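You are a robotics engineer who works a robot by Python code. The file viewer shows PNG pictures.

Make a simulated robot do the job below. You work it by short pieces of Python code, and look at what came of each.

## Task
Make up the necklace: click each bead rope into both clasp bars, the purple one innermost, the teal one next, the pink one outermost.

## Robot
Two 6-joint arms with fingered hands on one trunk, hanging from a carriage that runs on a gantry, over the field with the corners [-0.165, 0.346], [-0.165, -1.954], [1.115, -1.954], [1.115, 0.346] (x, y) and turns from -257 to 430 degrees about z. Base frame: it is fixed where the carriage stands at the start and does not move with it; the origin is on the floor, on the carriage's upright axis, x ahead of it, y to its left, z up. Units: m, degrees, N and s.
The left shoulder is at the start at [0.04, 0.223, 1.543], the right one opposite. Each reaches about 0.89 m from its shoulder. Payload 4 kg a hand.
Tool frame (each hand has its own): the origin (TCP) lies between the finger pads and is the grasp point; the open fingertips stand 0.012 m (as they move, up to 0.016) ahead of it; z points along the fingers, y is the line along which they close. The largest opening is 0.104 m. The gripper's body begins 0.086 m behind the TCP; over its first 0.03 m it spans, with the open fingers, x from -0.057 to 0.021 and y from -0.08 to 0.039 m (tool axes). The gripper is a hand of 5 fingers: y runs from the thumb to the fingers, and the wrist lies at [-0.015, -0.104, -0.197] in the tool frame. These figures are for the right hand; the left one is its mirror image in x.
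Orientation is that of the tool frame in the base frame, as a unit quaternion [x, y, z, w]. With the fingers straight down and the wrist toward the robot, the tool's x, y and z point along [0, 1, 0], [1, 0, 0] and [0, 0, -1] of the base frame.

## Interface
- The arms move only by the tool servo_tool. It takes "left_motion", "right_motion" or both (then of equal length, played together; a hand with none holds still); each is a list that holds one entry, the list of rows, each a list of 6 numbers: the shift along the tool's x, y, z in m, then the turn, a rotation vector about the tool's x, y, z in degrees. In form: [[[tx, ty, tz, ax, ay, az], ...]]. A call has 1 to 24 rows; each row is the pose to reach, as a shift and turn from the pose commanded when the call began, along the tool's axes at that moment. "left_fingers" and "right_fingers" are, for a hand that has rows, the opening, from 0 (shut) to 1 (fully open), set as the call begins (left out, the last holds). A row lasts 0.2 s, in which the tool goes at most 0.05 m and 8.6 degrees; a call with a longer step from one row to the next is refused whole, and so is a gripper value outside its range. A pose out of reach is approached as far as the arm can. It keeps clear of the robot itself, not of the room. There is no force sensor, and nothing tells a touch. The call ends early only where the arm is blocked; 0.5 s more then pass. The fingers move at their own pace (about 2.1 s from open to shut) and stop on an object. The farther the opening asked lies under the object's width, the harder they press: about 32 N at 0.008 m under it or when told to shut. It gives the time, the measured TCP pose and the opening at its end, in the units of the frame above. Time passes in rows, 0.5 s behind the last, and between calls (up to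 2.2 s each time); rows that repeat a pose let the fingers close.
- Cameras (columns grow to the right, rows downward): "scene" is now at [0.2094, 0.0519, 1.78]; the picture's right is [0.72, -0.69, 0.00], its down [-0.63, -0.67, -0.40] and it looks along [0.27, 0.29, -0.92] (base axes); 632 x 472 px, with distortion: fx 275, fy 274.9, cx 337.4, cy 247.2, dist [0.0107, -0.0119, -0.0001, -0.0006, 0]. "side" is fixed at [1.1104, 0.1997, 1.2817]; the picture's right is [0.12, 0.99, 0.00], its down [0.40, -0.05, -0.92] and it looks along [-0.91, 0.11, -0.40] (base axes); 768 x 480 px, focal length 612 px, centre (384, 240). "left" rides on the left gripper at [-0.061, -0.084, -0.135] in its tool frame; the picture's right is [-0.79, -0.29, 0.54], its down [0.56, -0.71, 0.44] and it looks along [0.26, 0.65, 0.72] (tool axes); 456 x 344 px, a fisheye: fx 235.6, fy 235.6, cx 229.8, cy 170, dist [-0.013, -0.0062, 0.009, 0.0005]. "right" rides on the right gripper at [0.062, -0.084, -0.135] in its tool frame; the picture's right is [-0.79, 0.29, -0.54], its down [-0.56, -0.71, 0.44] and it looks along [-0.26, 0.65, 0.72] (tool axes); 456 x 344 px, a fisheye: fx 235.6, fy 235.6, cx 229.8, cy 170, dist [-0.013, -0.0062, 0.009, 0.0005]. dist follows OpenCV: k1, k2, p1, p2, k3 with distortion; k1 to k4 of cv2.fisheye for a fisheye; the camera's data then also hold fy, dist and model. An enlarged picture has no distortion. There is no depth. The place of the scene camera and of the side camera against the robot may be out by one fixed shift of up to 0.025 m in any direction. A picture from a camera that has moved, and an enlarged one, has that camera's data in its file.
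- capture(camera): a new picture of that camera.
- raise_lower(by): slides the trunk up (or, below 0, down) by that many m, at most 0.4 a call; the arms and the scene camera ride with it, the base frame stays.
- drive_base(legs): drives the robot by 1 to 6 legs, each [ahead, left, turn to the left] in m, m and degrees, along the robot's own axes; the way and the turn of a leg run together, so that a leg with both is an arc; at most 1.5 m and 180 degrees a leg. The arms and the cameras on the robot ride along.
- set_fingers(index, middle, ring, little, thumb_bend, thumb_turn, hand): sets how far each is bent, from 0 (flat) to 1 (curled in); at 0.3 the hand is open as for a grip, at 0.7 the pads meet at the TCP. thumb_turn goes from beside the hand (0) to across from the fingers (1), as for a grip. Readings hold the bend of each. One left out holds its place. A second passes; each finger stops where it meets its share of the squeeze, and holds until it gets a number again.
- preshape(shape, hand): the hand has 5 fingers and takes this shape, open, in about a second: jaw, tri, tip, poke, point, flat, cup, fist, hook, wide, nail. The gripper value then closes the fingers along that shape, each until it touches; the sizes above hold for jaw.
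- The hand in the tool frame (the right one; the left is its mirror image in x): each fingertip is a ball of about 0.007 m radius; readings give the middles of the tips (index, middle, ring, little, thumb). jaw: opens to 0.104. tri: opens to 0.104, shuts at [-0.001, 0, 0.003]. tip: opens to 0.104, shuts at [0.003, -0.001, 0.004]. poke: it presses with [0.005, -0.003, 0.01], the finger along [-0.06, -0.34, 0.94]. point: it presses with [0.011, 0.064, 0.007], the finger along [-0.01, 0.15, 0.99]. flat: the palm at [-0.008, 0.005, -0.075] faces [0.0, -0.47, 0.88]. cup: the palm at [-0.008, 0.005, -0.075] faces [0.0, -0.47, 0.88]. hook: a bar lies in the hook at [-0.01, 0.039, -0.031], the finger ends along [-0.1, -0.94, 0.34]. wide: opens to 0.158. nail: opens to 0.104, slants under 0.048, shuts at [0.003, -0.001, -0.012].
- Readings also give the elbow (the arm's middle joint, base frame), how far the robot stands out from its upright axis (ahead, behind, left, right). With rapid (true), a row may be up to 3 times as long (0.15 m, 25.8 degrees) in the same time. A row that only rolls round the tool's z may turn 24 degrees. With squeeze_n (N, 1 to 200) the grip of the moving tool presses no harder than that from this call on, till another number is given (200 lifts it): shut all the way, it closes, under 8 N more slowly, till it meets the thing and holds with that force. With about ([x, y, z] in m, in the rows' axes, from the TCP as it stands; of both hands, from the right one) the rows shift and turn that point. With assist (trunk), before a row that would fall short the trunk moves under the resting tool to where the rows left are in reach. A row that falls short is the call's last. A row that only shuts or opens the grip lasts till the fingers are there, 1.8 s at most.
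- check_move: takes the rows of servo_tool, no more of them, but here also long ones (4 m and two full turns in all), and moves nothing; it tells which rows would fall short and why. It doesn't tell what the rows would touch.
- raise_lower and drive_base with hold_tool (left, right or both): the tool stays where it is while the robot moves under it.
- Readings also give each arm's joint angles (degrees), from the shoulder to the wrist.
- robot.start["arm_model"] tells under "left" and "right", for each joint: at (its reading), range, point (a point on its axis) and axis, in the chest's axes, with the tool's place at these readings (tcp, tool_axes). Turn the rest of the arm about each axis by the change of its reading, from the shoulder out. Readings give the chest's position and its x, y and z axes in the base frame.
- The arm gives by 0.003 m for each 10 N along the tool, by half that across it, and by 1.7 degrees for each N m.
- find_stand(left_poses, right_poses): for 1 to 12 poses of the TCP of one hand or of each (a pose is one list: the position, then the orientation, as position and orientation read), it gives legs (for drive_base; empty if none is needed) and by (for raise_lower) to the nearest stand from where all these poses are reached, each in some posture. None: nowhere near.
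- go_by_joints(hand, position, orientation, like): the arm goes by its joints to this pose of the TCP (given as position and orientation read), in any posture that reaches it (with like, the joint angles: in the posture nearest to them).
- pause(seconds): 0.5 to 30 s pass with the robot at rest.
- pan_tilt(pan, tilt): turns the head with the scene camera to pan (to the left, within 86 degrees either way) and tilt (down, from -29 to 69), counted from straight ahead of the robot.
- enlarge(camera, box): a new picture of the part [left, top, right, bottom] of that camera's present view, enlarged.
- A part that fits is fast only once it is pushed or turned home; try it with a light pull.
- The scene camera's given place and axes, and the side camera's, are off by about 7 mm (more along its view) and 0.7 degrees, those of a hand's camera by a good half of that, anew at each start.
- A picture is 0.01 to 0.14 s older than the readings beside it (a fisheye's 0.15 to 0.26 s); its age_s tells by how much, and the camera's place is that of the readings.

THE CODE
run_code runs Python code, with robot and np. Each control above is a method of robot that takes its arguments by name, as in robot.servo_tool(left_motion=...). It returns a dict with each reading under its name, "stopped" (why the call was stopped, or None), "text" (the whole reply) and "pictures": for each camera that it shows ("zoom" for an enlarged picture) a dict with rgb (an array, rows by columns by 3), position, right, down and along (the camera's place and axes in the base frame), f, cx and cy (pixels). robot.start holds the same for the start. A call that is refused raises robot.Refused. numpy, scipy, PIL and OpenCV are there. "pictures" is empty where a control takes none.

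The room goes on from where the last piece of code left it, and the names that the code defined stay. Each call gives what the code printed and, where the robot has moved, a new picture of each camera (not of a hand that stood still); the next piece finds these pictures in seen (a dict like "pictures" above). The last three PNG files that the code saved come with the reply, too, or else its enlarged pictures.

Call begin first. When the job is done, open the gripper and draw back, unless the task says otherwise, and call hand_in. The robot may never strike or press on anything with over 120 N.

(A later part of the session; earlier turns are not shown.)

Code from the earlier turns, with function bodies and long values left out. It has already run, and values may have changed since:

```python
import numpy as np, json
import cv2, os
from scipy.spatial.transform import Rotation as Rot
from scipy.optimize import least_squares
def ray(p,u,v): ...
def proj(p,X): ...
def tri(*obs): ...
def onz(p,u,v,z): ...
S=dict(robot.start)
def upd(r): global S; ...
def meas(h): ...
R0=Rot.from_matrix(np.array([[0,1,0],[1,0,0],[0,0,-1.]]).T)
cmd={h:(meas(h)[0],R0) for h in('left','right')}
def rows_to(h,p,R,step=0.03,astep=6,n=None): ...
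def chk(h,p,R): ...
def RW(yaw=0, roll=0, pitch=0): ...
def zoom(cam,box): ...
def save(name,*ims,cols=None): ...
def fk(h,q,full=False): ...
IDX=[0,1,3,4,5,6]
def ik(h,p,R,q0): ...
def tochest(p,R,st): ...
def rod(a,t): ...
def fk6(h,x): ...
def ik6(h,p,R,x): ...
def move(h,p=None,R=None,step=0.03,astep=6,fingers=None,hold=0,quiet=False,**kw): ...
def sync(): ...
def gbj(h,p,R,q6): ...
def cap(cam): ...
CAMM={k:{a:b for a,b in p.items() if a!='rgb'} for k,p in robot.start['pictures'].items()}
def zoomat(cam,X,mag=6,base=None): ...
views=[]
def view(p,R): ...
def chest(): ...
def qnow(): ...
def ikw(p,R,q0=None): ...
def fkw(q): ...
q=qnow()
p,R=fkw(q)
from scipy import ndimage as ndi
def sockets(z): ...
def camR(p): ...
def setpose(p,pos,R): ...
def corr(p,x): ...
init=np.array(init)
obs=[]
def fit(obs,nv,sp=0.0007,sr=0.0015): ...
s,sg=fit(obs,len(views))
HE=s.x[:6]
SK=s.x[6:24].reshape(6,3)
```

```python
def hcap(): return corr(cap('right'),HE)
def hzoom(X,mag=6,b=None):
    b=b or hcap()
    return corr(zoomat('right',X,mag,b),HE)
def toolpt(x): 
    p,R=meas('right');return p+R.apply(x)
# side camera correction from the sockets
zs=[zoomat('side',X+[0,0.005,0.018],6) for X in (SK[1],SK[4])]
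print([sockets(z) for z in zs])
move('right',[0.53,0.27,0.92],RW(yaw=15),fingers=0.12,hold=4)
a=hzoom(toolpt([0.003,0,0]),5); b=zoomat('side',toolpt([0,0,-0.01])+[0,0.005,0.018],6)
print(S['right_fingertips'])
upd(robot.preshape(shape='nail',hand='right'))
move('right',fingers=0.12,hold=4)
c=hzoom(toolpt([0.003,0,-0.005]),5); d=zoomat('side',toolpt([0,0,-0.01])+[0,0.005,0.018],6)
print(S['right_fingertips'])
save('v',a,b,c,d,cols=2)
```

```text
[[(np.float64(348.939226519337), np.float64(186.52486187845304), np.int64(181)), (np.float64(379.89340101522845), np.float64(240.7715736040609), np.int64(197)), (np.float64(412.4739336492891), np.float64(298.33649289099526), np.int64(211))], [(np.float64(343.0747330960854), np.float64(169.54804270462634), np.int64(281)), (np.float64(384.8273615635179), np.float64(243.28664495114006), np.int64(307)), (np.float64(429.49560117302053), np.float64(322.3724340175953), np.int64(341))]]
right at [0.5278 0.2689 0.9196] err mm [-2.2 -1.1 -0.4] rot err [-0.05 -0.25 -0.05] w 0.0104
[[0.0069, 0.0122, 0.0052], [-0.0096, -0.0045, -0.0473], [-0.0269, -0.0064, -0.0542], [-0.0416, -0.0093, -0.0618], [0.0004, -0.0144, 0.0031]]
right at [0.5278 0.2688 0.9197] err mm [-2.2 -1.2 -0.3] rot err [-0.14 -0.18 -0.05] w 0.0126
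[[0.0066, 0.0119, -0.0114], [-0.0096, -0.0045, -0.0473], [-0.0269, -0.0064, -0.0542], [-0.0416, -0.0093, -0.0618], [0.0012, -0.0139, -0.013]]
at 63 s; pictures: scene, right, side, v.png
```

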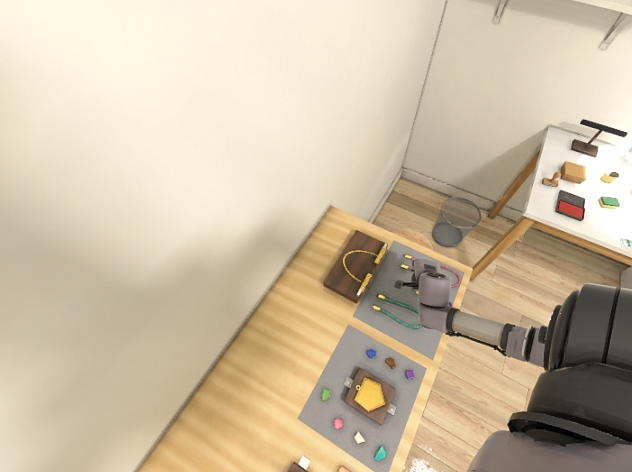

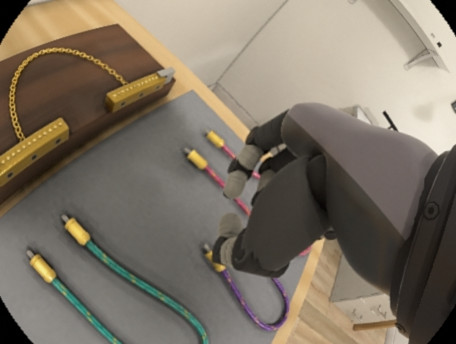

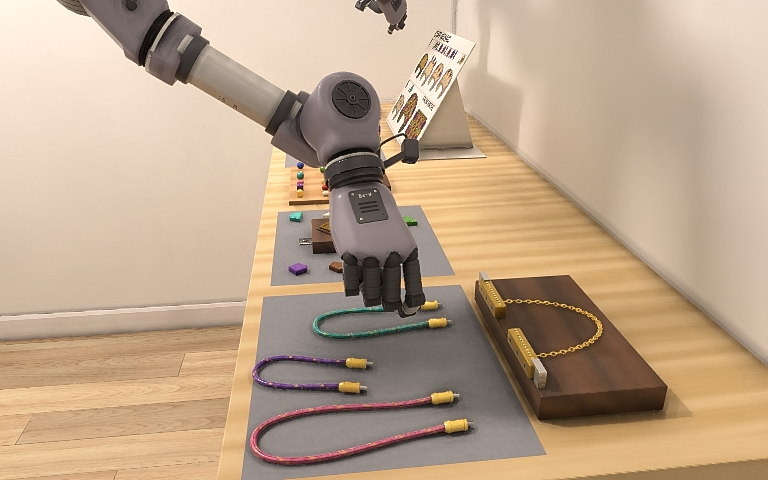

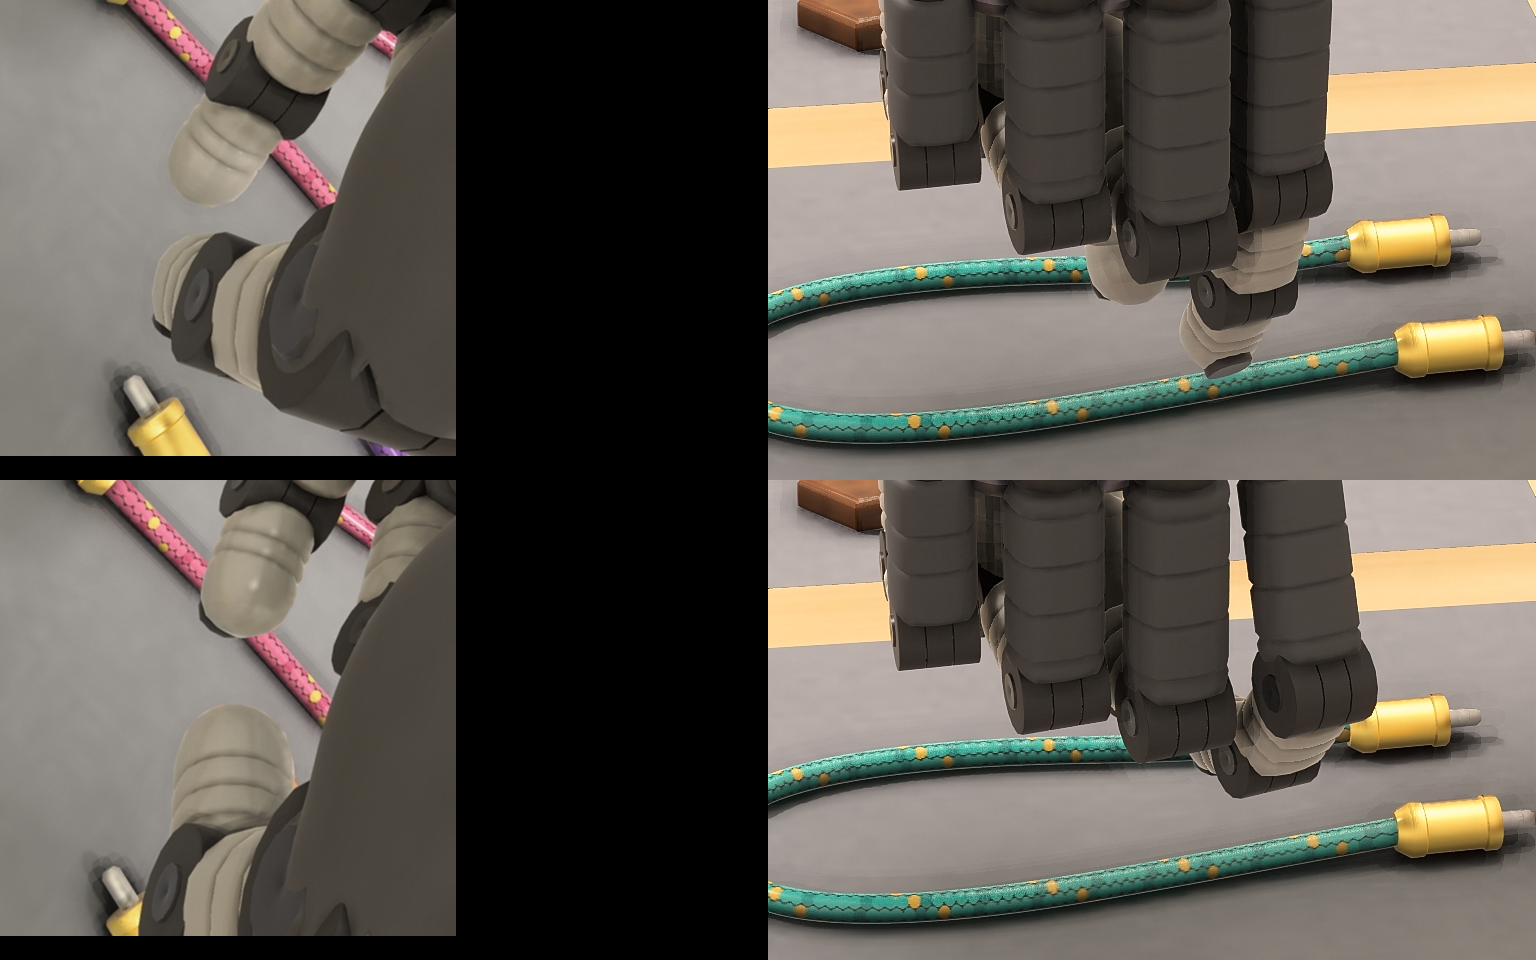

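```python
upd(robot.preshape(shape='tip',hand='right'))
sobs=[(zs[k//3],SK[k],*sockets(zs[k//3])[k%3][:2]) for k in range(6)]
def fitside(sobs):
    def f(x):
        r=[]
        for z,X,u,v in sobs: r+=list((proj(corr(z,x),X)[0]-[u,v])/z['f']*0.65/0.0003)
        return np.r_[r,x[:3]/0.015,x[3:]/0.008]
    s=least_squares(f,np.zeros(6),x_scale=1e-3);return s
s=fitside(sobs);SE=s.x;print(SE,s.fun.round(2))
def szoom(X,mag=6): return corr(zoomat('side',X,mag,corr(CAMM['side'],SE)),SE)
PU=np.array([0.547,0.237,0.856])
move('right',[0.56,0.16,0.94],RW(yaw=-10),fingers=0.25,hold=2)
a=hzoom(PU,5)
move('right',[0.66,0.19,0.94],RW(yaw=10,roll=-15),hold=2)
b=hzoom(PU,5)
move('right',[0.55,0.13,0.99],RW(),hold=2)
c=szoom(PU,6)
PUZ=(a,b,c)
save('v',np.concatenate([a['rgb'],b['rgb']],1),c,cols=1)
```

```text
[-0.008   0.0158  0.0103 -0.0009  0.0056  0.0045] [ 0.06 -0.26  0.04  0.02  0.27  0.18  0.03  0.19 -0.16  0.04 -0.2  -0.15 -0.54  1.05  0.69 -0.11  0.71  0.56]
right at [0.5593 0.1601 0.9408] err mm [-0.7  0.1  0.8] rot err [-0.34 -0.13 -0.07] w 0.0269
right at [0.6587 0.19   0.9428] err mm [-1.3  0.   2.8] rot err [-0.24 -0.1  -0.07] w 0.0247
right at [0.5479 0.1304 0.9912] err mm [-2.1  0.4  1.2] rot err [-0.08  0.08 -0.32] w 0.0247
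at 69 s; pictures: scene, right, side, v.png
```

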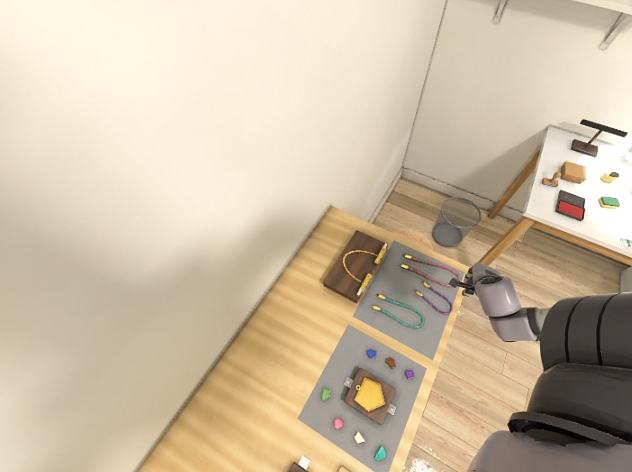

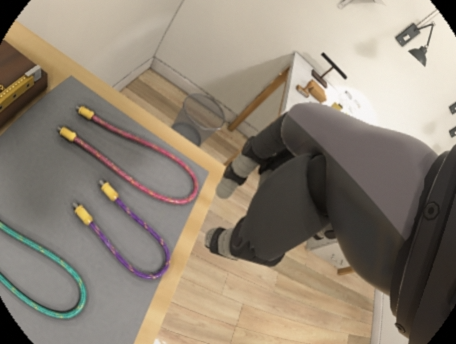

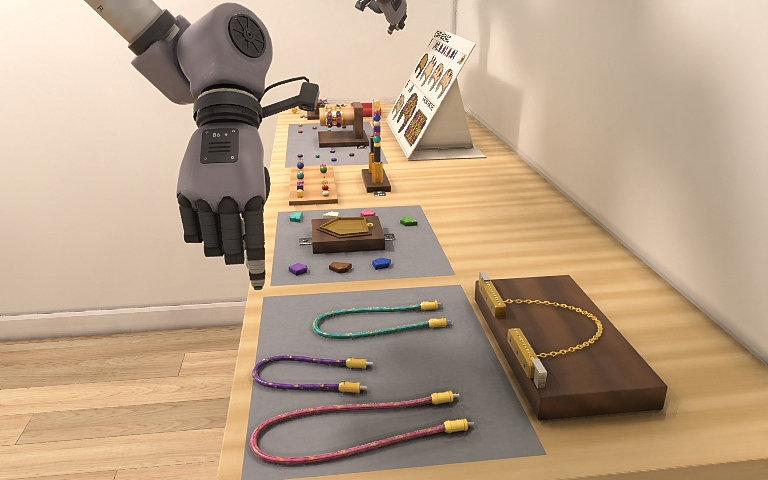

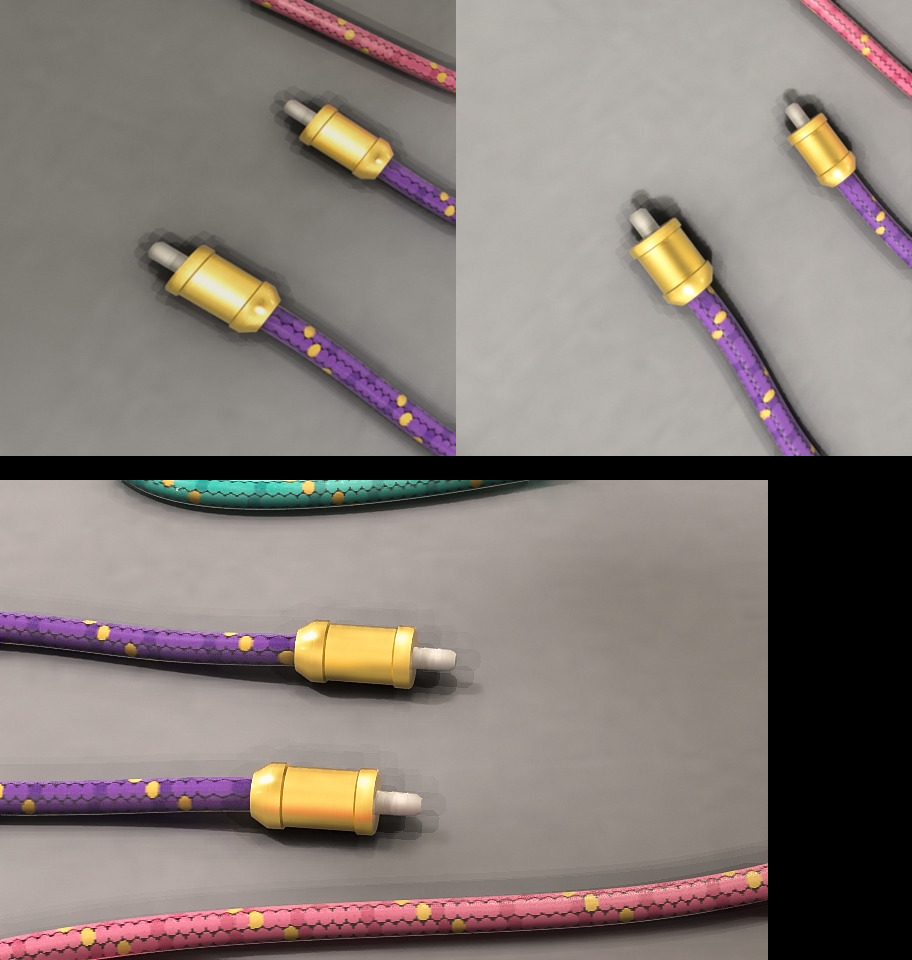

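```python
def rays(p,uv):
    uv=np.array(uv,float);d=np.outer((uv[:,0]-p['cx'])/p['f'],p['right'])+np.outer((uv[:,1]-p['cy'])/p['f'],p['down'])+p['along']
    return np.array(p['position']),d/np.linalg.norm(d,axis=1,keepdims=True)
def ymask(z):
    im=cv2.GaussianBlur(z['rgb'].astype(np.float32),(0,0),0.7);r,g,b=im[...,0],im[...,1],im[...,2]
    return (np.minimum(r,g*1.2)-b)
def contour(z,seed,th=45,box=None):
    y=ymask(z);m=ndi.binary_closing(y>th,iterations=2);m=ndi.binary_fill_holes(ndi.binary_opening(m,iterations=2))
    if box is not None:
        k=np.zeros_like(m);k[box[1]:box[3],box[0]:box[2]]=1;m&=k
    lab,n=ndi.label(m);l=lab[int(seed[1]),int(seed[0])]
    if l==0:
        d,(iy,ix)=ndi.distance_transform_edt(lab==0,return_indices=True);l=lab[iy[int(seed[1]),int(seed[0])],ix[int(seed[1]),int(seed[0])]]
    k=cv2.resize((lab==l).astype(np.float32),None,fx=3,fy=3,interpolation=cv2.INTER_LINEAR)>0.5
    c=max(cv2.findContours(k.astype(np.uint8),cv2.RETR_EXTERNAL,cv2.CHAIN_APPROX_NONE)[0],key=len)[:,0]
    return ((c[::8]+0.5)/3-0.5)
G=dict(R=0.006,r=0.0056,L=0.022,Lc=0.0185,re=0.004,pin=0.0075)
def prof(G): return np.array([[0,0],[0,G['R']],[-0.0022,G['R']],[-0.0024,G['r']],[-G['Lc']+0.0024,G['r']],[-G['Lc']+0.0022,G['R']],[-G['Lc'],G['R']],[-G['L'],G['re']],[-G['L'],0]])
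def sil(z,uv,F,a,G):
    o,d=rays(z,uv);t0=d@(F-a*0.011-o)
    ts=t0[:,None]+np.linspace(-0.012,0.012,49)[None]
    X=o+d[:,None]*ts[...,None]-F;s=X@a;r=np.linalg.norm(X-s[...,None]*a,axis=-1)
    P=prof(G);D=np.full(s.shape,1e9)
    for i in range(len(P)-1):
        e=P[i+1]-P[i];w=np.clip(((s-P[i,0])*e[0]+(r-P[i,1])*e[1])/(e@e),0,1)
        D=np.minimum(D,np.hypot(s-P[i,0]-w*e[0],r-P[i,1]-w*e[1]))
    ins=(s<0)&(s>-G['L'])&(r<np.interp(s,P[1:-1,0][::-1],P[1:-1,1][::-1]))
    return np.where(ins,-D,D).min(1)
def adir(yaw,pit): return np.array([-np.sin(yaw)*np.cos(pit),np.cos(yaw)*np.cos(pit),np.sin(pit)])
def draw(z,F,a,col=(0,0,255),im=None,up=1):
    im=cv2.resize(z['rgb'],None,fx=up,fy=up,interpolation=cv2.INTER_CUBIC) if im is None else im
    e1=np.cross(a,[0,0,1.]);e1/=np.linalg.norm(e1);e2=np.cross(a,e1);th=np.linspace(0,2*np.pi,40)
    for s,r in[(0,G['R']),(-G['Lc'],G['R']),(-G['L'],G['re']),(G['pin']-0.002,0.002),(G['pin'],0.0002)]:
        c=(proj(z,F+s*a+r*(np.outer(np.cos(th),e1)+np.outer(np.sin(th),e2)))+0.5)*up-0.5
        cv2.polylines(im,[np.round(c*16).astype(np.int32)],True,col,1,cv2.LINE_AA,4)
    return im
a,b,c=PUZ
for seeds,tips in[(((222,288),(215,262),(355,175)),((151,248),(178,211),(456,180))),(((347,142),(366,150),(315,318)),((286,104),(335,105),(421,324)))]:
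    print('tip',tri(*[(z,*t) for z,t in zip(PUZ,tips)]),tri(*[(z,*t) for z,t in zip(PUZ[:2],tips)]))
    cs=[contour(z,s) for z,s in zip(PUZ,seeds)]
    T=tri(*[(z,*t) for z,t in zip(PUZ,tips)])[0]
    def f(x):
        g=dict(G);g['R'],g['r'],g['L'],g['Lc'],g['re']=x[5:10];r=[]
        for i,(z,cc) in enumerate(zip(PUZ,cs)):
            r+=list(sil(z,cc,x[:3]+x[10+3*i:13+3*i],adir(*x[3:5]),g)*1e4)
        return np.r_[r,x[10:]*1e3]
    s=least_squares(f,np.r_[T-[0,0.007,0],0,0,0.006,0.0056,0.022,0.0185,0.004,np.zeros(9)],x_scale=np.r_[[1e-3]*3,.05,.05,[1e-3]*14],loss='soft_l1',diff_step=None)
    print(s.x[:3],np.degrees(s.x[3:5]),s.x[5:10]*1e3,s.x[10:]*1e3,np.sqrt(np.mean(s.fun**2)), (T-s.x[:3])@adir(*s.x[3:5]))
```

```text
tip (array([0.5298, 0.2534, 0.8565]), array([0.0009, 0.0008, 0.0016])) (array([0.5298, 0.2541, 0.8582]), array([0.0001, 0.0001]))
[0.5286 0.2456 0.8593] [-14.5916  -0.2354] [ 5.6204  5.1693 21.9047 18.6477  3.7767] [-0.821   0.8082  0.5511 -0.3095  0.3192  0.2535  1.6503 -2.591  -1.1781] 3.495923196337882 0.007799639995171499
tip (array([0.5726, 0.2423, 0.8565]), array([0.0012, 0.0005, 0.0015])) (array([0.5724, 0.243 , 0.8581]), array([0.0004, 0.0004]))
[0.5704 0.235  0.8604] [-13.7718   0.1763] [ 5.654   5.1784 21.6952 18.6984  3.9584] [-0.9058  0.8079  0.7203  0.1152  0.3151  0.3801  0.6716 -2.4982 -3.6943] 1.2072654938402927 0.007622766068935801
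at 69 s; pictures: none, as the robot has not moved
```

```python
G.update(R=0.00563,r=0.00518,L=0.0218,Lc=0.0187,re=0.0039,pin=0.0077)
c0=corr(PUZ[2],np.zeros(6))
def uncorr(z,x):
    R=camR(z)*Rot.from_rotvec(x[3:6]).inv();return setpose(z,z['position']-R.apply(x[:3]),R)
craw=uncorr(PUZ[2],SE)
sobs+= [(craw,np.array([0.5298,0.2541,0.8582]),456,180),(craw,np.array([0.5724,0.243,0.8581]),421,324)]
s=fitside(sobs);SE=s.x;print(SE,s.fun.round(2))
PC=np.array([0.0037,-0.0008,0.0040])   # pinch centre in the tool frame
nax=np.array([0.0065,0.0266,0.0018]);nax/=np.linalg.norm(nax)
Ral=Rot.align_vectors([[1,0,0]],[R0.apply(nax)])[0]
def RG_(yaw=0,roll=0,pitch=10,cp=0):
    return Rot.from_euler('z',yaw,degrees=True)*Rot.from_euler('x',cp,degrees=True)*Rot.from_euler('y',-roll,degrees=True)*Rot.from_euler('x',pitch,degrees=True)*Ral*R0
def tcpfor(P,R): return np.array(P)-R.apply(PC)
for P,R in[([0.526,0.234,0.859],RG_(-14.5)),([0.567,0.223,0.859],RG_(-14)),([0.478,0.39,0.888],RG_()),([0.55,0.39,0.888],RG_()),([0.43,0.39,0.888],RG_(0,30)),([0.454,0.39,0.888],RG_(0,30)),([0.6,0.39,0.888],RG_(0,-30)),([0.405,0.34,0.859],RG_()),([0.645,0.32,0.859],RG_(10))]:
    q,e,m=ikw(tcpfor(P,R),R,[-30,20,80,-20,-50,110]);print(q.round(),round(e,4),round(m))
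```

```text
[ 0.0005  0.0211  0.0189  0.0062 -0.0023  0.0132] [-0.25 -0.25 -0.26 -0.05 -0.    0.08  0.    0.22 -0.03  0.22  0.13  0.26  0.84 -0.61 -0.47  0.08  0.03  1.4   1.26  0.78 -0.29  1.65]
[-27.  16.  77. -26. -64. 137.] 0.0 35
[-27.  21.  74. -22. -60. 137.] 0.0 35
[-11.   9.  75. -34. -66. 119.] 0.0 32
[ -9.  17.  70. -26. -62. 118.] 0.0 40
[ -6.  -3.  49. -81. -74. 151.] 0.0 20
[ -5.  -0.  49. -79. -72. 151.] 0.0 21
[ -1.  33.  61.  27. -63.  89.] 0.0 52
[-19.   0.  75. -45. -63. 126.] 0.0 23
[-14.  27.  56. -21. -38. 116.] 0.0001 50
at 69 s; pictures: none, as the robot has not moved
```

```python
def goP(P,R=None,**kw):
    R=cmd['right'][1] if R is None else R
    return move('right',tcpfor(P,R),R,**kw)
def Pnow(): return toolpt(PC)
def Pcmd(): return cmd['right'][0]+cmd['right'][1].apply(PC)
def tips(): return np.array([toolpt(t) for t in S['right_fingertips']])[[0,4]]
def fitcap(zs,F0,yaw0,pit0=0,zfix=None,pitfix=False,sig=0.0005,seedS=-0.008,boxes=None):
    a0=adir(np.radians(yaw0),np.radians(pit0))
    cs=[contour(z,proj(z,F0+seedS*a0)[0],box=None if boxes is None else boxes[i]) for i,z in enumerate(zs)]
    def f(x):
        r=[]
        for z,cc in zip(zs,cs):
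            r+=list(sil(z,cc,x[:3],adir(*x[3:5]),G)*1e4)
        return np.array(r)
    def pri(x):
        r=list((x[:3]-F0)/0.01)
        if zfix is not None: r.append((x[2]-zfix)/0.00002)
        r.append((x[4]-np.radians(pit0))/(0.0005 if pitfix else 0.3))
        return np.array(r)
    x=np.r_[F0,np.radians([yaw0,pit0])]
    for sc in(20,6,2,1.5,1.5):
        e=f(x);w=1/np.sqrt(1+(e/sc)**2)**2
        x=least_squares(lambda x:np.r_[f(x)*w,pri(x)],x,x_scale=[1e-3]*3+[.05]*2).x
    e=f(x)
    return x[:3],np.degrees(x[3]),np.degrees(x[4]),np.mean(np.abs(e)<3)
F=np.array([0.5279,0.2466,0.858]);yw=-14.5;a=adir(np.radians(yw),0)
P=F-0.0125*a
goP(P+[0,0,0.06],RG_(yw),fingers=0.27)
goP(P+[0,0,0.025],hold=2)
z=hzoom(F,6);F1,yw1,pt1,q=fitcap([z],F,yw,zfix=0.858,pitfix=True);print(F1,yw1,q,tips())
c=szoom(F+[0,-0.01,0.01])
save('v',draw(z,F1,adir(np.radians(yw1),0)),draw(c,F1,adir(np.radians(yw1),0)))
```

```text
right at [0.5222 0.2296 0.9223] err mm [-1.1 -0.7  1. ] rot err [-0.36 -0.05 -0.26] w 0.0262
right at [0.5218 0.2307 0.8884] err mm [-1.5  0.4  2.1] rot err [-0.36 -0.05 -0.26] w 0.0262
[0.5281 0.2453 0.858 ] -14.830305883780424 0.7181208053691275 [[0.5431 0.2279 0.8863]
 [0.5024 0.2413 0.8847]]
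at 71 s; pictures: scene, right, side, v.png
```

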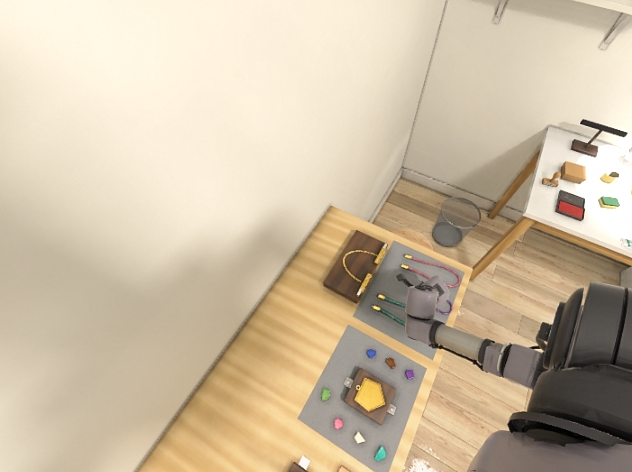

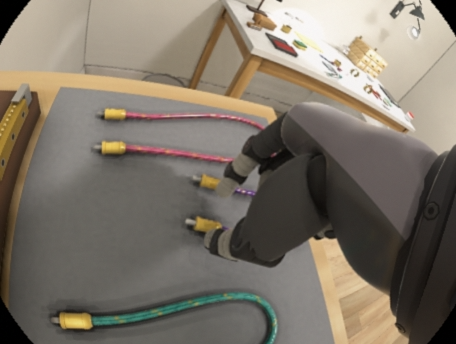

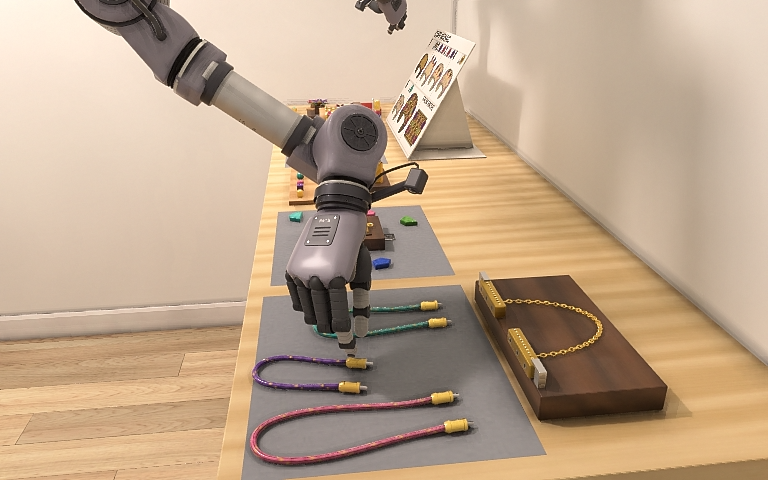

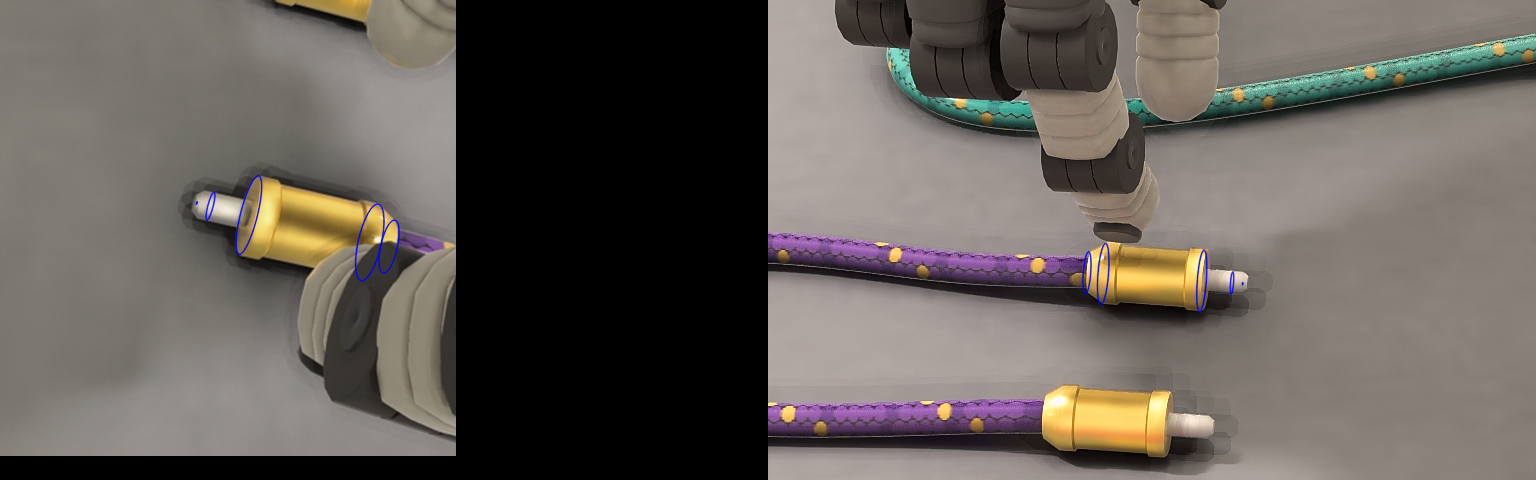

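```python
G['pin']=0.008
cmd['right']=(cmd['right'][0]+[-0.0015,-0.0002,0.0012],Rot.from_rotvec([-0.23,-0.02,-0.14],degrees=True)*cmd['right'][1])
F,yw=F1,yw1;a=adir(np.radians(yw),0);P=F-0.0125*a
ims=[]
for h in(0.008,0.0035,0.0015):
    goP(P+[0,0,h],RG_(yw),step=0.006,hold=1,fingers=0.22);print(tips(),S['right_bend'])
    ims.append(szoom(P,6)['rgb'][120:400,200:600])
z=hzoom(F,6)
save('v',*ims,z,cols=4)
```

```text
right at [0.5238 0.2285 0.8696] err mm [ 0.4 -0.5  0.3] rot err [0.02 0.18 0.21] w 0.0228
[[0.5438 0.2264 0.8673]
 [0.5074 0.2382 0.866 ]] [0.62, 0.93, 0.95, 0.96, 0.62, 1.0]
right at [0.523  0.2269 0.8643] err mm [-0.4 -2.1 -0.5] rot err [0.02 0.18 0.21] w 0.0234
[[0.543  0.2248 0.862 ]
 [0.5066 0.2366 0.8607]] [0.62, 0.93, 0.95, 0.96, 0.61, 1.0]
right at [0.5246 0.2265 0.8632] err mm [ 1.2 -2.5  0.4] rot err [0.02 0.18 0.21] w 0.0234
[[0.5446 0.2244 0.8609]
 [0.5082 0.2362 0.8596]] [0.62, 0.93, 0.95, 0.96, 0.61, 1.0]
at 73 s; pictures: scene, right, side, v.png
```

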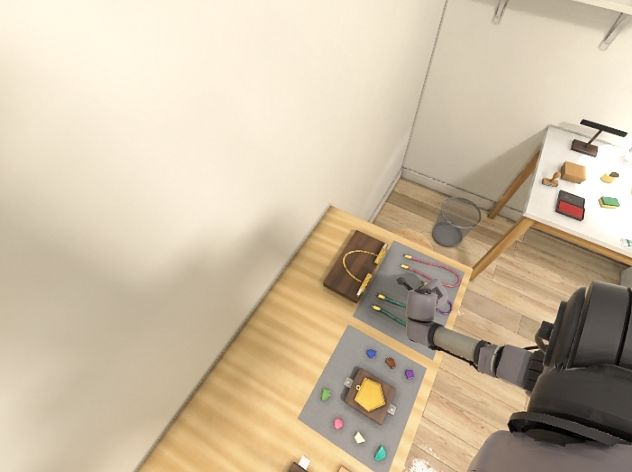

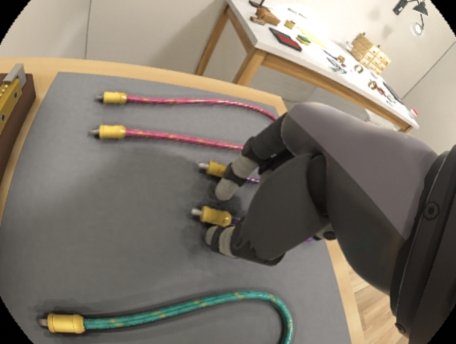

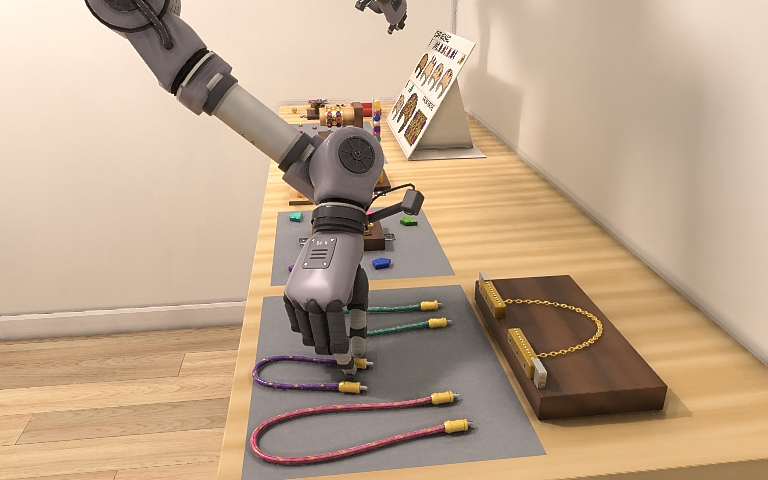

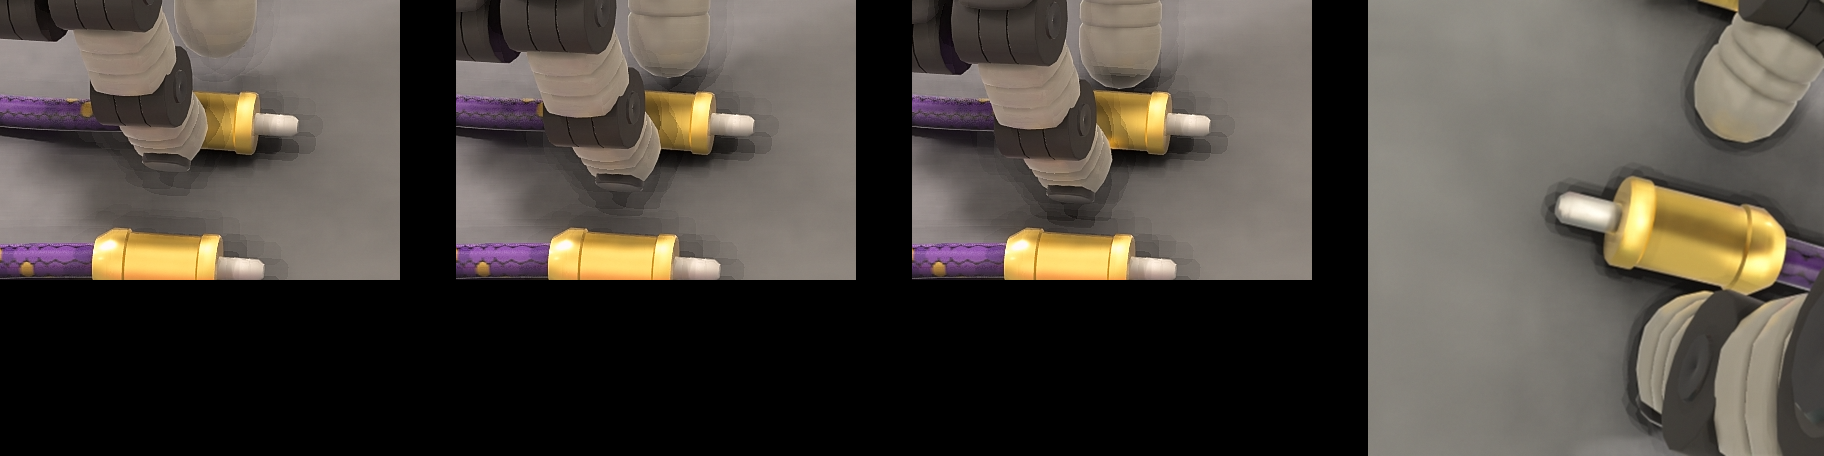

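```python
goP(P+[0,0,0.001],step=0.006)
move('right',fingers=0,hold=5,squeeze_n=12);print(S['right_fingertips'],S['right_bend'])
z0=hzoom(F,6);c0=szoom(P,6)
goP(P+[0,0,0.015],step=0.005,hold=1);print(S['right_fingertips'],S['right_bend'])
z1=hzoom(F+[0,0,0.014],6);c1=szoom(P,6)
save('v',z0,c0,z1,c1,cols=2)
for v in views:
    z=v[0];p,R=z['tool'];print(R.inv().apply(z['position']-p)*1e3,(R.inv()*camR(z)).as_rotvec(degrees=True))
```

```text
right at [0.5239 0.2277 0.8627] err mm [ 0.5 -1.3  0.4] rot err [0.02 0.18 0.21] w 0.0234
right at [0.524  0.2276 0.863 ] err mm [ 0.6 -1.4  0.7] rot err [0.02 0.18 0.21] w 0.0033
[[0.006, 0.0079, 0.0034], [-0.0095, -0.0037, -0.0509], [-0.0258, -0.0066, -0.0601], [-0.0419, -0.0088, -0.0657], [-0.0014, -0.0104, 0.0024]] [0.69, 0.96, 0.98, 0.99, 0.68, 1.0]
right at [0.5239 0.2277 0.8762] err mm [ 0.5 -1.3 -0.1] rot err [0.02 0.18 0.21] w 0.0001
[[0.0059, 0.0034, 0.0043], [-0.0099, -0.0043, -0.0464], [-0.0261, -0.007, -0.0549], [-0.0418, -0.0104, -0.0625], [-0.0006, -0.0068, 0.0034]] [0.7, 0.93, 0.95, 0.96, 0.7, 1.0]
[  62.0977  -84.0594 -135.6051] [-35.0307  47.3839 140.7352]
[  59.621   -83.9254 -135.7187] [-34.9777  47.3834 140.5891]
[  60.559   -83.006  -135.0684] [-35.0075  47.4603 140.7189]
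[  59.4003  -84.1354 -135.2601] [-35.0431  47.5395 140.7742]
[  60.9508  -84.5618 -134.398 ] [-35.0301  47.5885 140.8807]
[  62.2081  -84.0919 -135.6693] [-34.9116  47.4591 140.7984]
[  60.69    -84.1641 -134.4509] [-35.0805  47.5118 140.7844]
[  60.4321  -84.5674 -134.122 ] [-34.967   47.5306 140.732 ]
at 77 s; pictures: scene, right, side, v.png
```

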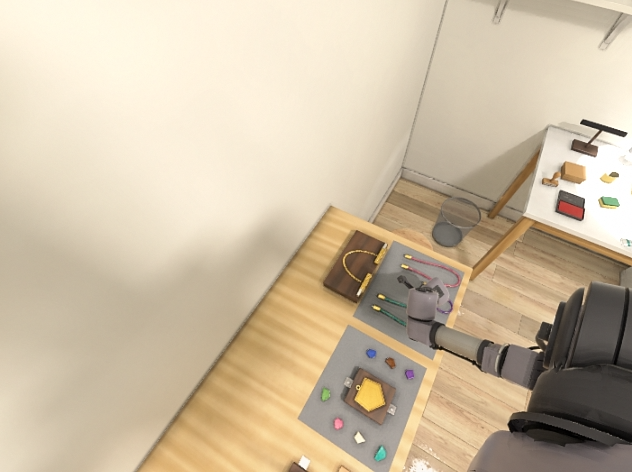

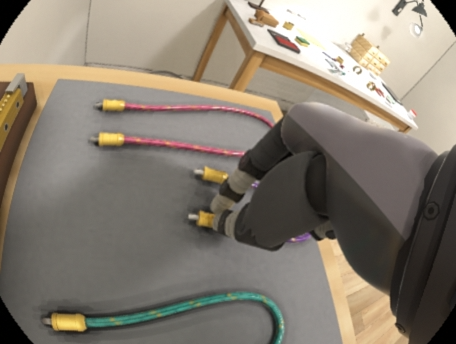

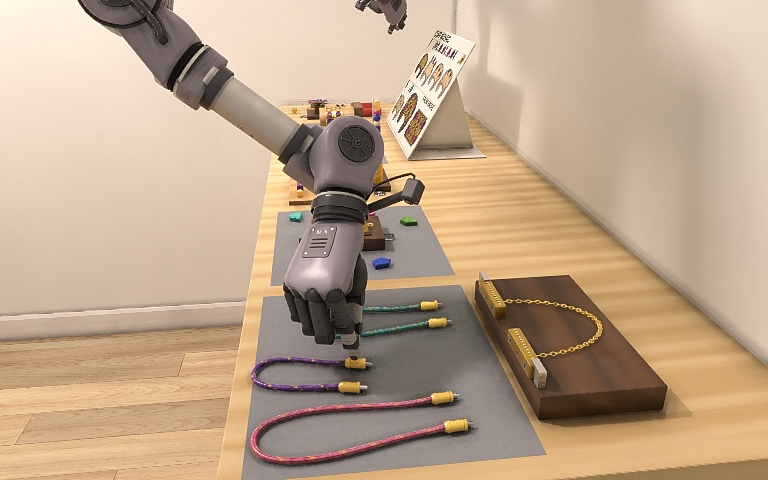

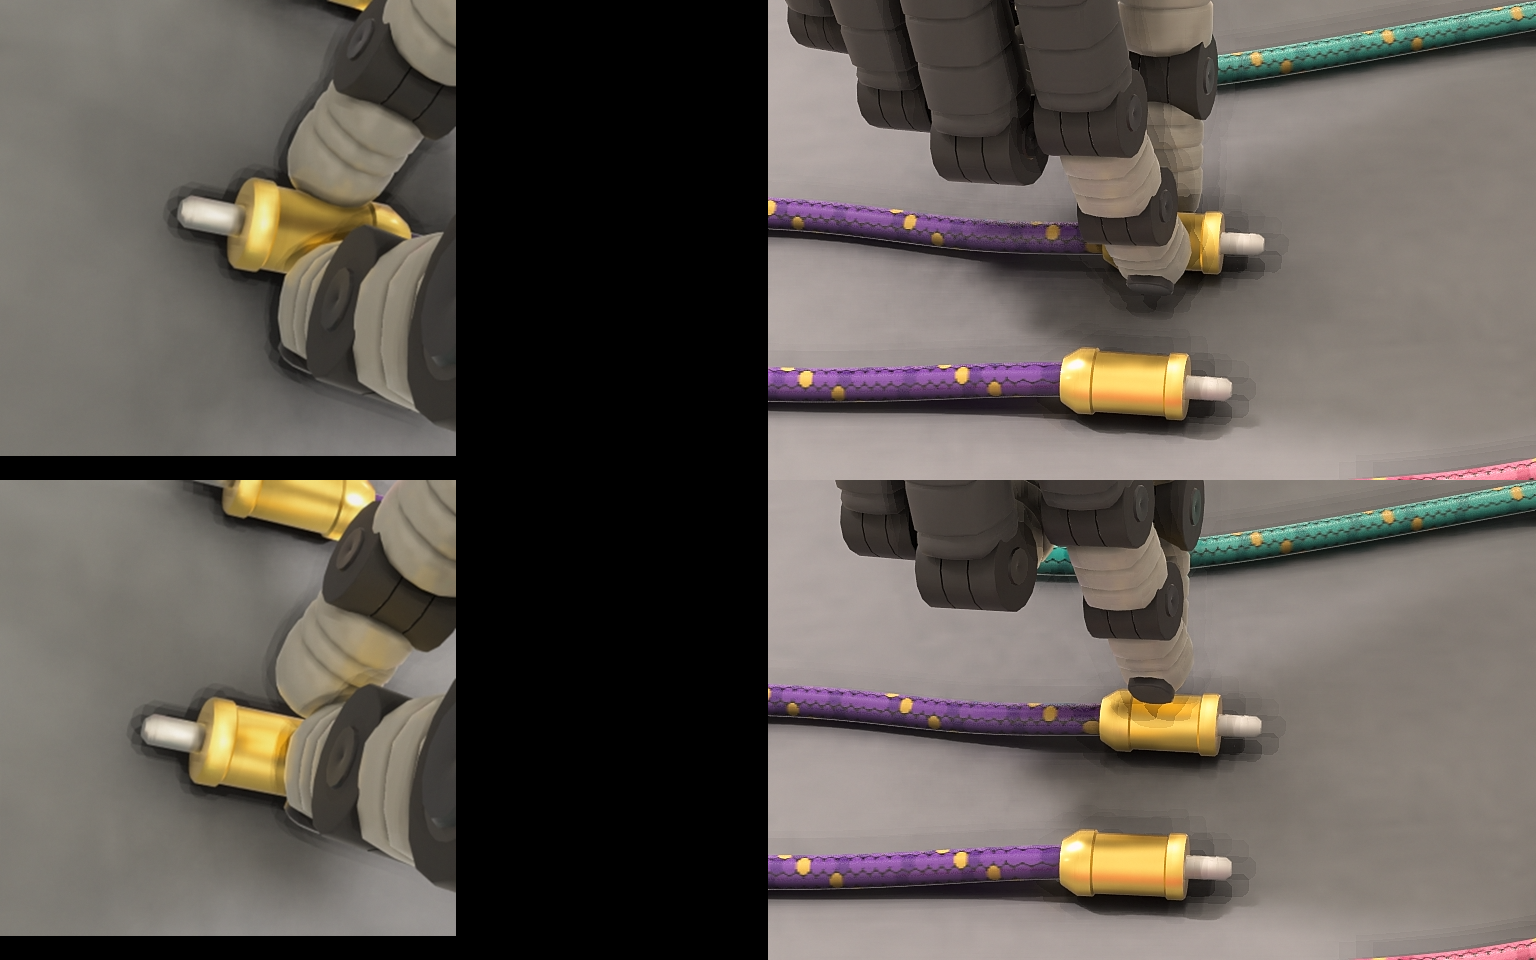

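```python
for v in views:
    z=v[0];p,R=z['cmd'];print(R.inv().apply(z['position']-p)*1e3,(R.inv()*camR(z)).as_rotvec(degrees=True))
move('right',fingers=0.22,hold=3)
ims=[];hs=[]
for h in(0.001,0,-0.001,-0.002,-0.003,-0.004,-0.005):
    goP(P+[0,0,h],step=0.006,hold=1);c=szoom(P,6);z=hzoom(F,6);print(h,z['position'],S['right_fingertips'][0],S['right_fingertips'][4])
    ims.append(c['rgb'][140:360,280:500]);hs.append(z)
goP(P+[0,0,0.001],step=0.006)
save('v',*[cv2.resize(i,None,fx=2,fy=2,interpolation=cv2.INTER_CUBIC) for i in ims],cols=4)
for i in range(1,len(ims)):
    out=[]
    for (y0,y1,x0,x1) in[(110,175,55,140),(0,45,100,175)]:
        r=cv2.matchTemplate(ims[i].astype(np.float32),ims[0][y0:y1,x0:x1].astype(np.float32),cv2.TM_CCOEFF_NORMED);l=cv2.minMaxLoc(r);out.append((l[3][0]-x0,l[3][1]-y0,round(l[1],2)))
    print(i,out)
```

```text
[  63.4079  -84.632  -136.    ] [-34.8917  47.3435 140.7957]
[  61.6012  -83.5076 -133.6921] [-34.973   47.3339 140.6837]
[  61.0249  -83.3619 -134.2616] [-34.6191  47.6072 140.8761]
[  63.0912  -84.6752 -135.6646] [-34.9536  47.3193 140.8955]
[  61.7486  -85.0661 -134.6416] [-34.8701  47.4588 140.9575]
[  63.1  -84.2 -133.7] [-34.9781  47.324  140.7799]
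[  62.1333  -84.2839 -134.5896] [-34.9787  47.3621 140.5742]
[  62.0362  -84.4285 -134.041 ] [-34.7263  47.8339 140.6955]
right at [0.524  0.2278 0.8762] err mm [ 0.6 -1.2 -0.1] rot err [0.02 0.18 0.21] w 0.0225
right at [0.5247 0.2291 0.8627] err mm [1.3 0.1 0.4] rot err [0.12 0.23 0.22] w 0.0227
0.001 [0.4634 0.3036 1.0076] [0.0072, 0.0184, 0.0039] [0.0002, -0.0188, 0.0028]
right at [0.525  0.2286 0.8626] err mm [ 1.6 -0.4  1.3] rot err [0.12 0.23 0.22] w 0.0228
0 [0.4639 0.3031 1.0077] [0.0072, 0.0184, 0.0039] [0.0004, -0.0198, 0.0029]
right at [0.5241 0.2293 0.8621] err mm [0.7 0.3 1.8] rot err [0.33 0.35 0.14] w 0.0202
-0.001 [0.463  0.3048 1.0077] [0.0072, 0.0184, 0.0039] [0.0, -0.0186, 0.0041]
right at [0.524  0.2294 0.8616] err mm [0.6 0.4 2.3] rot err [0.33 0.35 0.14] w 0.0222
-0.002 [0.463  0.3047 1.0073] [0.0072, 0.0184, 0.0039] [0.0002, -0.0186, 0.0027]
right at [0.5237 0.2297 0.8629] err mm [0.3 0.7 4.6] rot err [0.3  0.61 0.25] w 0.0223
-0.003 [0.4629 0.3044 1.0073] [0.0072, 0.0184, 0.0039] [0.0002, -0.0186, 0.0027]
right at [0.5242 0.2293 0.8627] err mm [0.8 0.3 5.4] rot err [0.2  0.55 0.24] w 0.0234
-0.004 [0.4644 0.3029 1.0072] [0.0072, 0.0184, 0.0039] [-0.0001, -0.02, 0.0029]
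right at [0.5241 0.2298 0.8625] err mm [0.7 0.8 6.2] rot err [0.39 0.65 0.42] w 0.0239
-0.005 [0.4644 0.3032 1.0072] [0.0072, 0.0184, 0.0039] [-0.0001, -0.02, 0.0029]
right at [0.5233 0.2281 0.8624] err mm [-0.1 -0.9  0.1] rot err [0.1  0.49 0.23] w 0.0207
1 [(-2, 2, 0.97), (0, 1, 0.92)]
2 [(3, 0, 0.98), (0, 4, 0.89)]
3 [(3, 2, 0.96), (0, 2, 0.95)]
4 [(3, 2, 0.97), (0, 2, 0.96)]
5 [(1, 5, 0.94), (0, 2, 0.95)]
6 [(4, 5, 0.91), (0, 1, 0.89)]
at 84 s; pictures: scene, right, side, v.png
```

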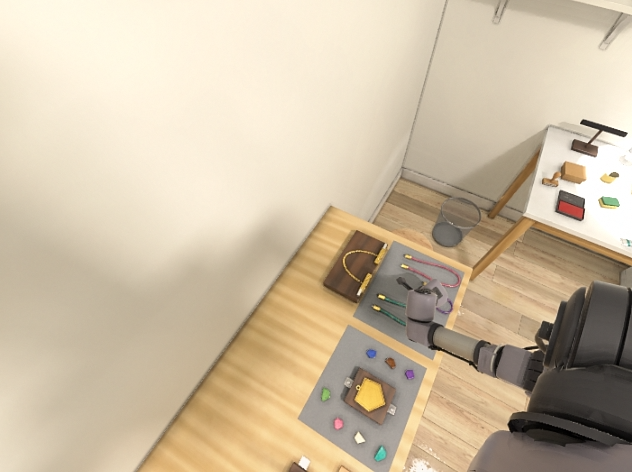

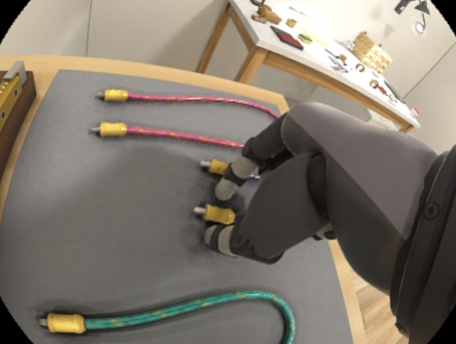

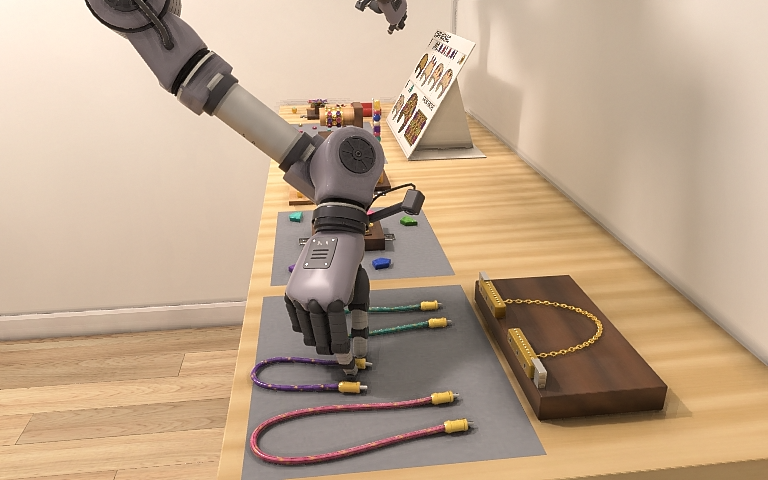

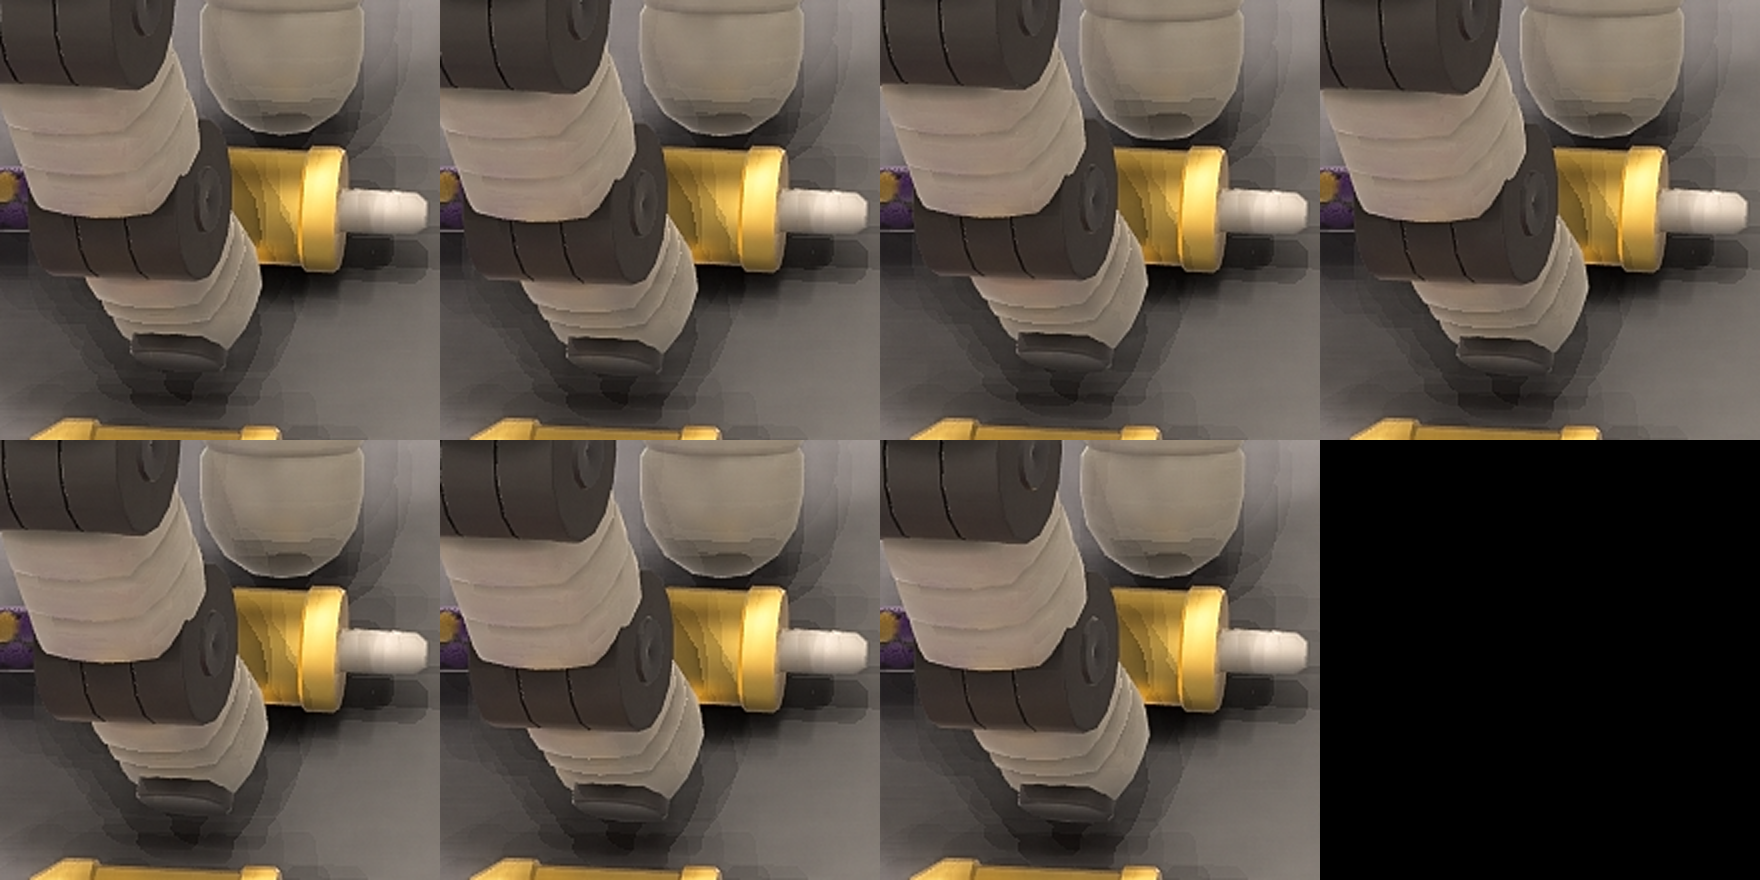

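```python
goP(P+[0,0,0.04],step=0.01)
upd(robot.preshape(shape='nail',hand='right'))
move('right',[P[0],P[1]-0.003,0.875],RW(yaw=yw),fingers=0.21,hold=3);print(S['right_fingertips'],S['right_bend'],tips())
z=hzoom(toolpt([0.004,0,-0.012]),4);c=szoom(toolpt([0.004,0,0]),6)
for im in(z,c):
    im['rgb']=im['rgb'].copy()
    for t in tips():
        u,v=proj(im,t)[0];dist=np.linalg.norm(t-im['position']);cv2.circle(im['rgb'],(int(u),int(v)),int(0.007/dist*im['f']),(0,255,0),1)
save('v',z,c)
```

```text
right at [0.524  0.2262 0.9015] err mm [ 0.6 -2.8  0.2] rot err [0.03 0.19 0.05] w 0.0207
right at [0.5249 0.2305 0.8765] err mm [0.  0.3 1.5] rot err [ 0.19 -0.43  0.13] w 0.0265
[[0.0085, 0.0175, -0.0125], [-0.0099, -0.0043, -0.0464], [-0.0261, -0.007, -0.0549], [-0.0418, -0.0104, -0.0625], [0.001, -0.0226, -0.0133]] [0.71, 0.93, 0.95, 0.96, 0.5, 1.0] [[0.5439 0.2342 0.8892]
 [0.5032 0.2372 0.8897]]
at 88 s; pictures: scene, right, side, v.png
```

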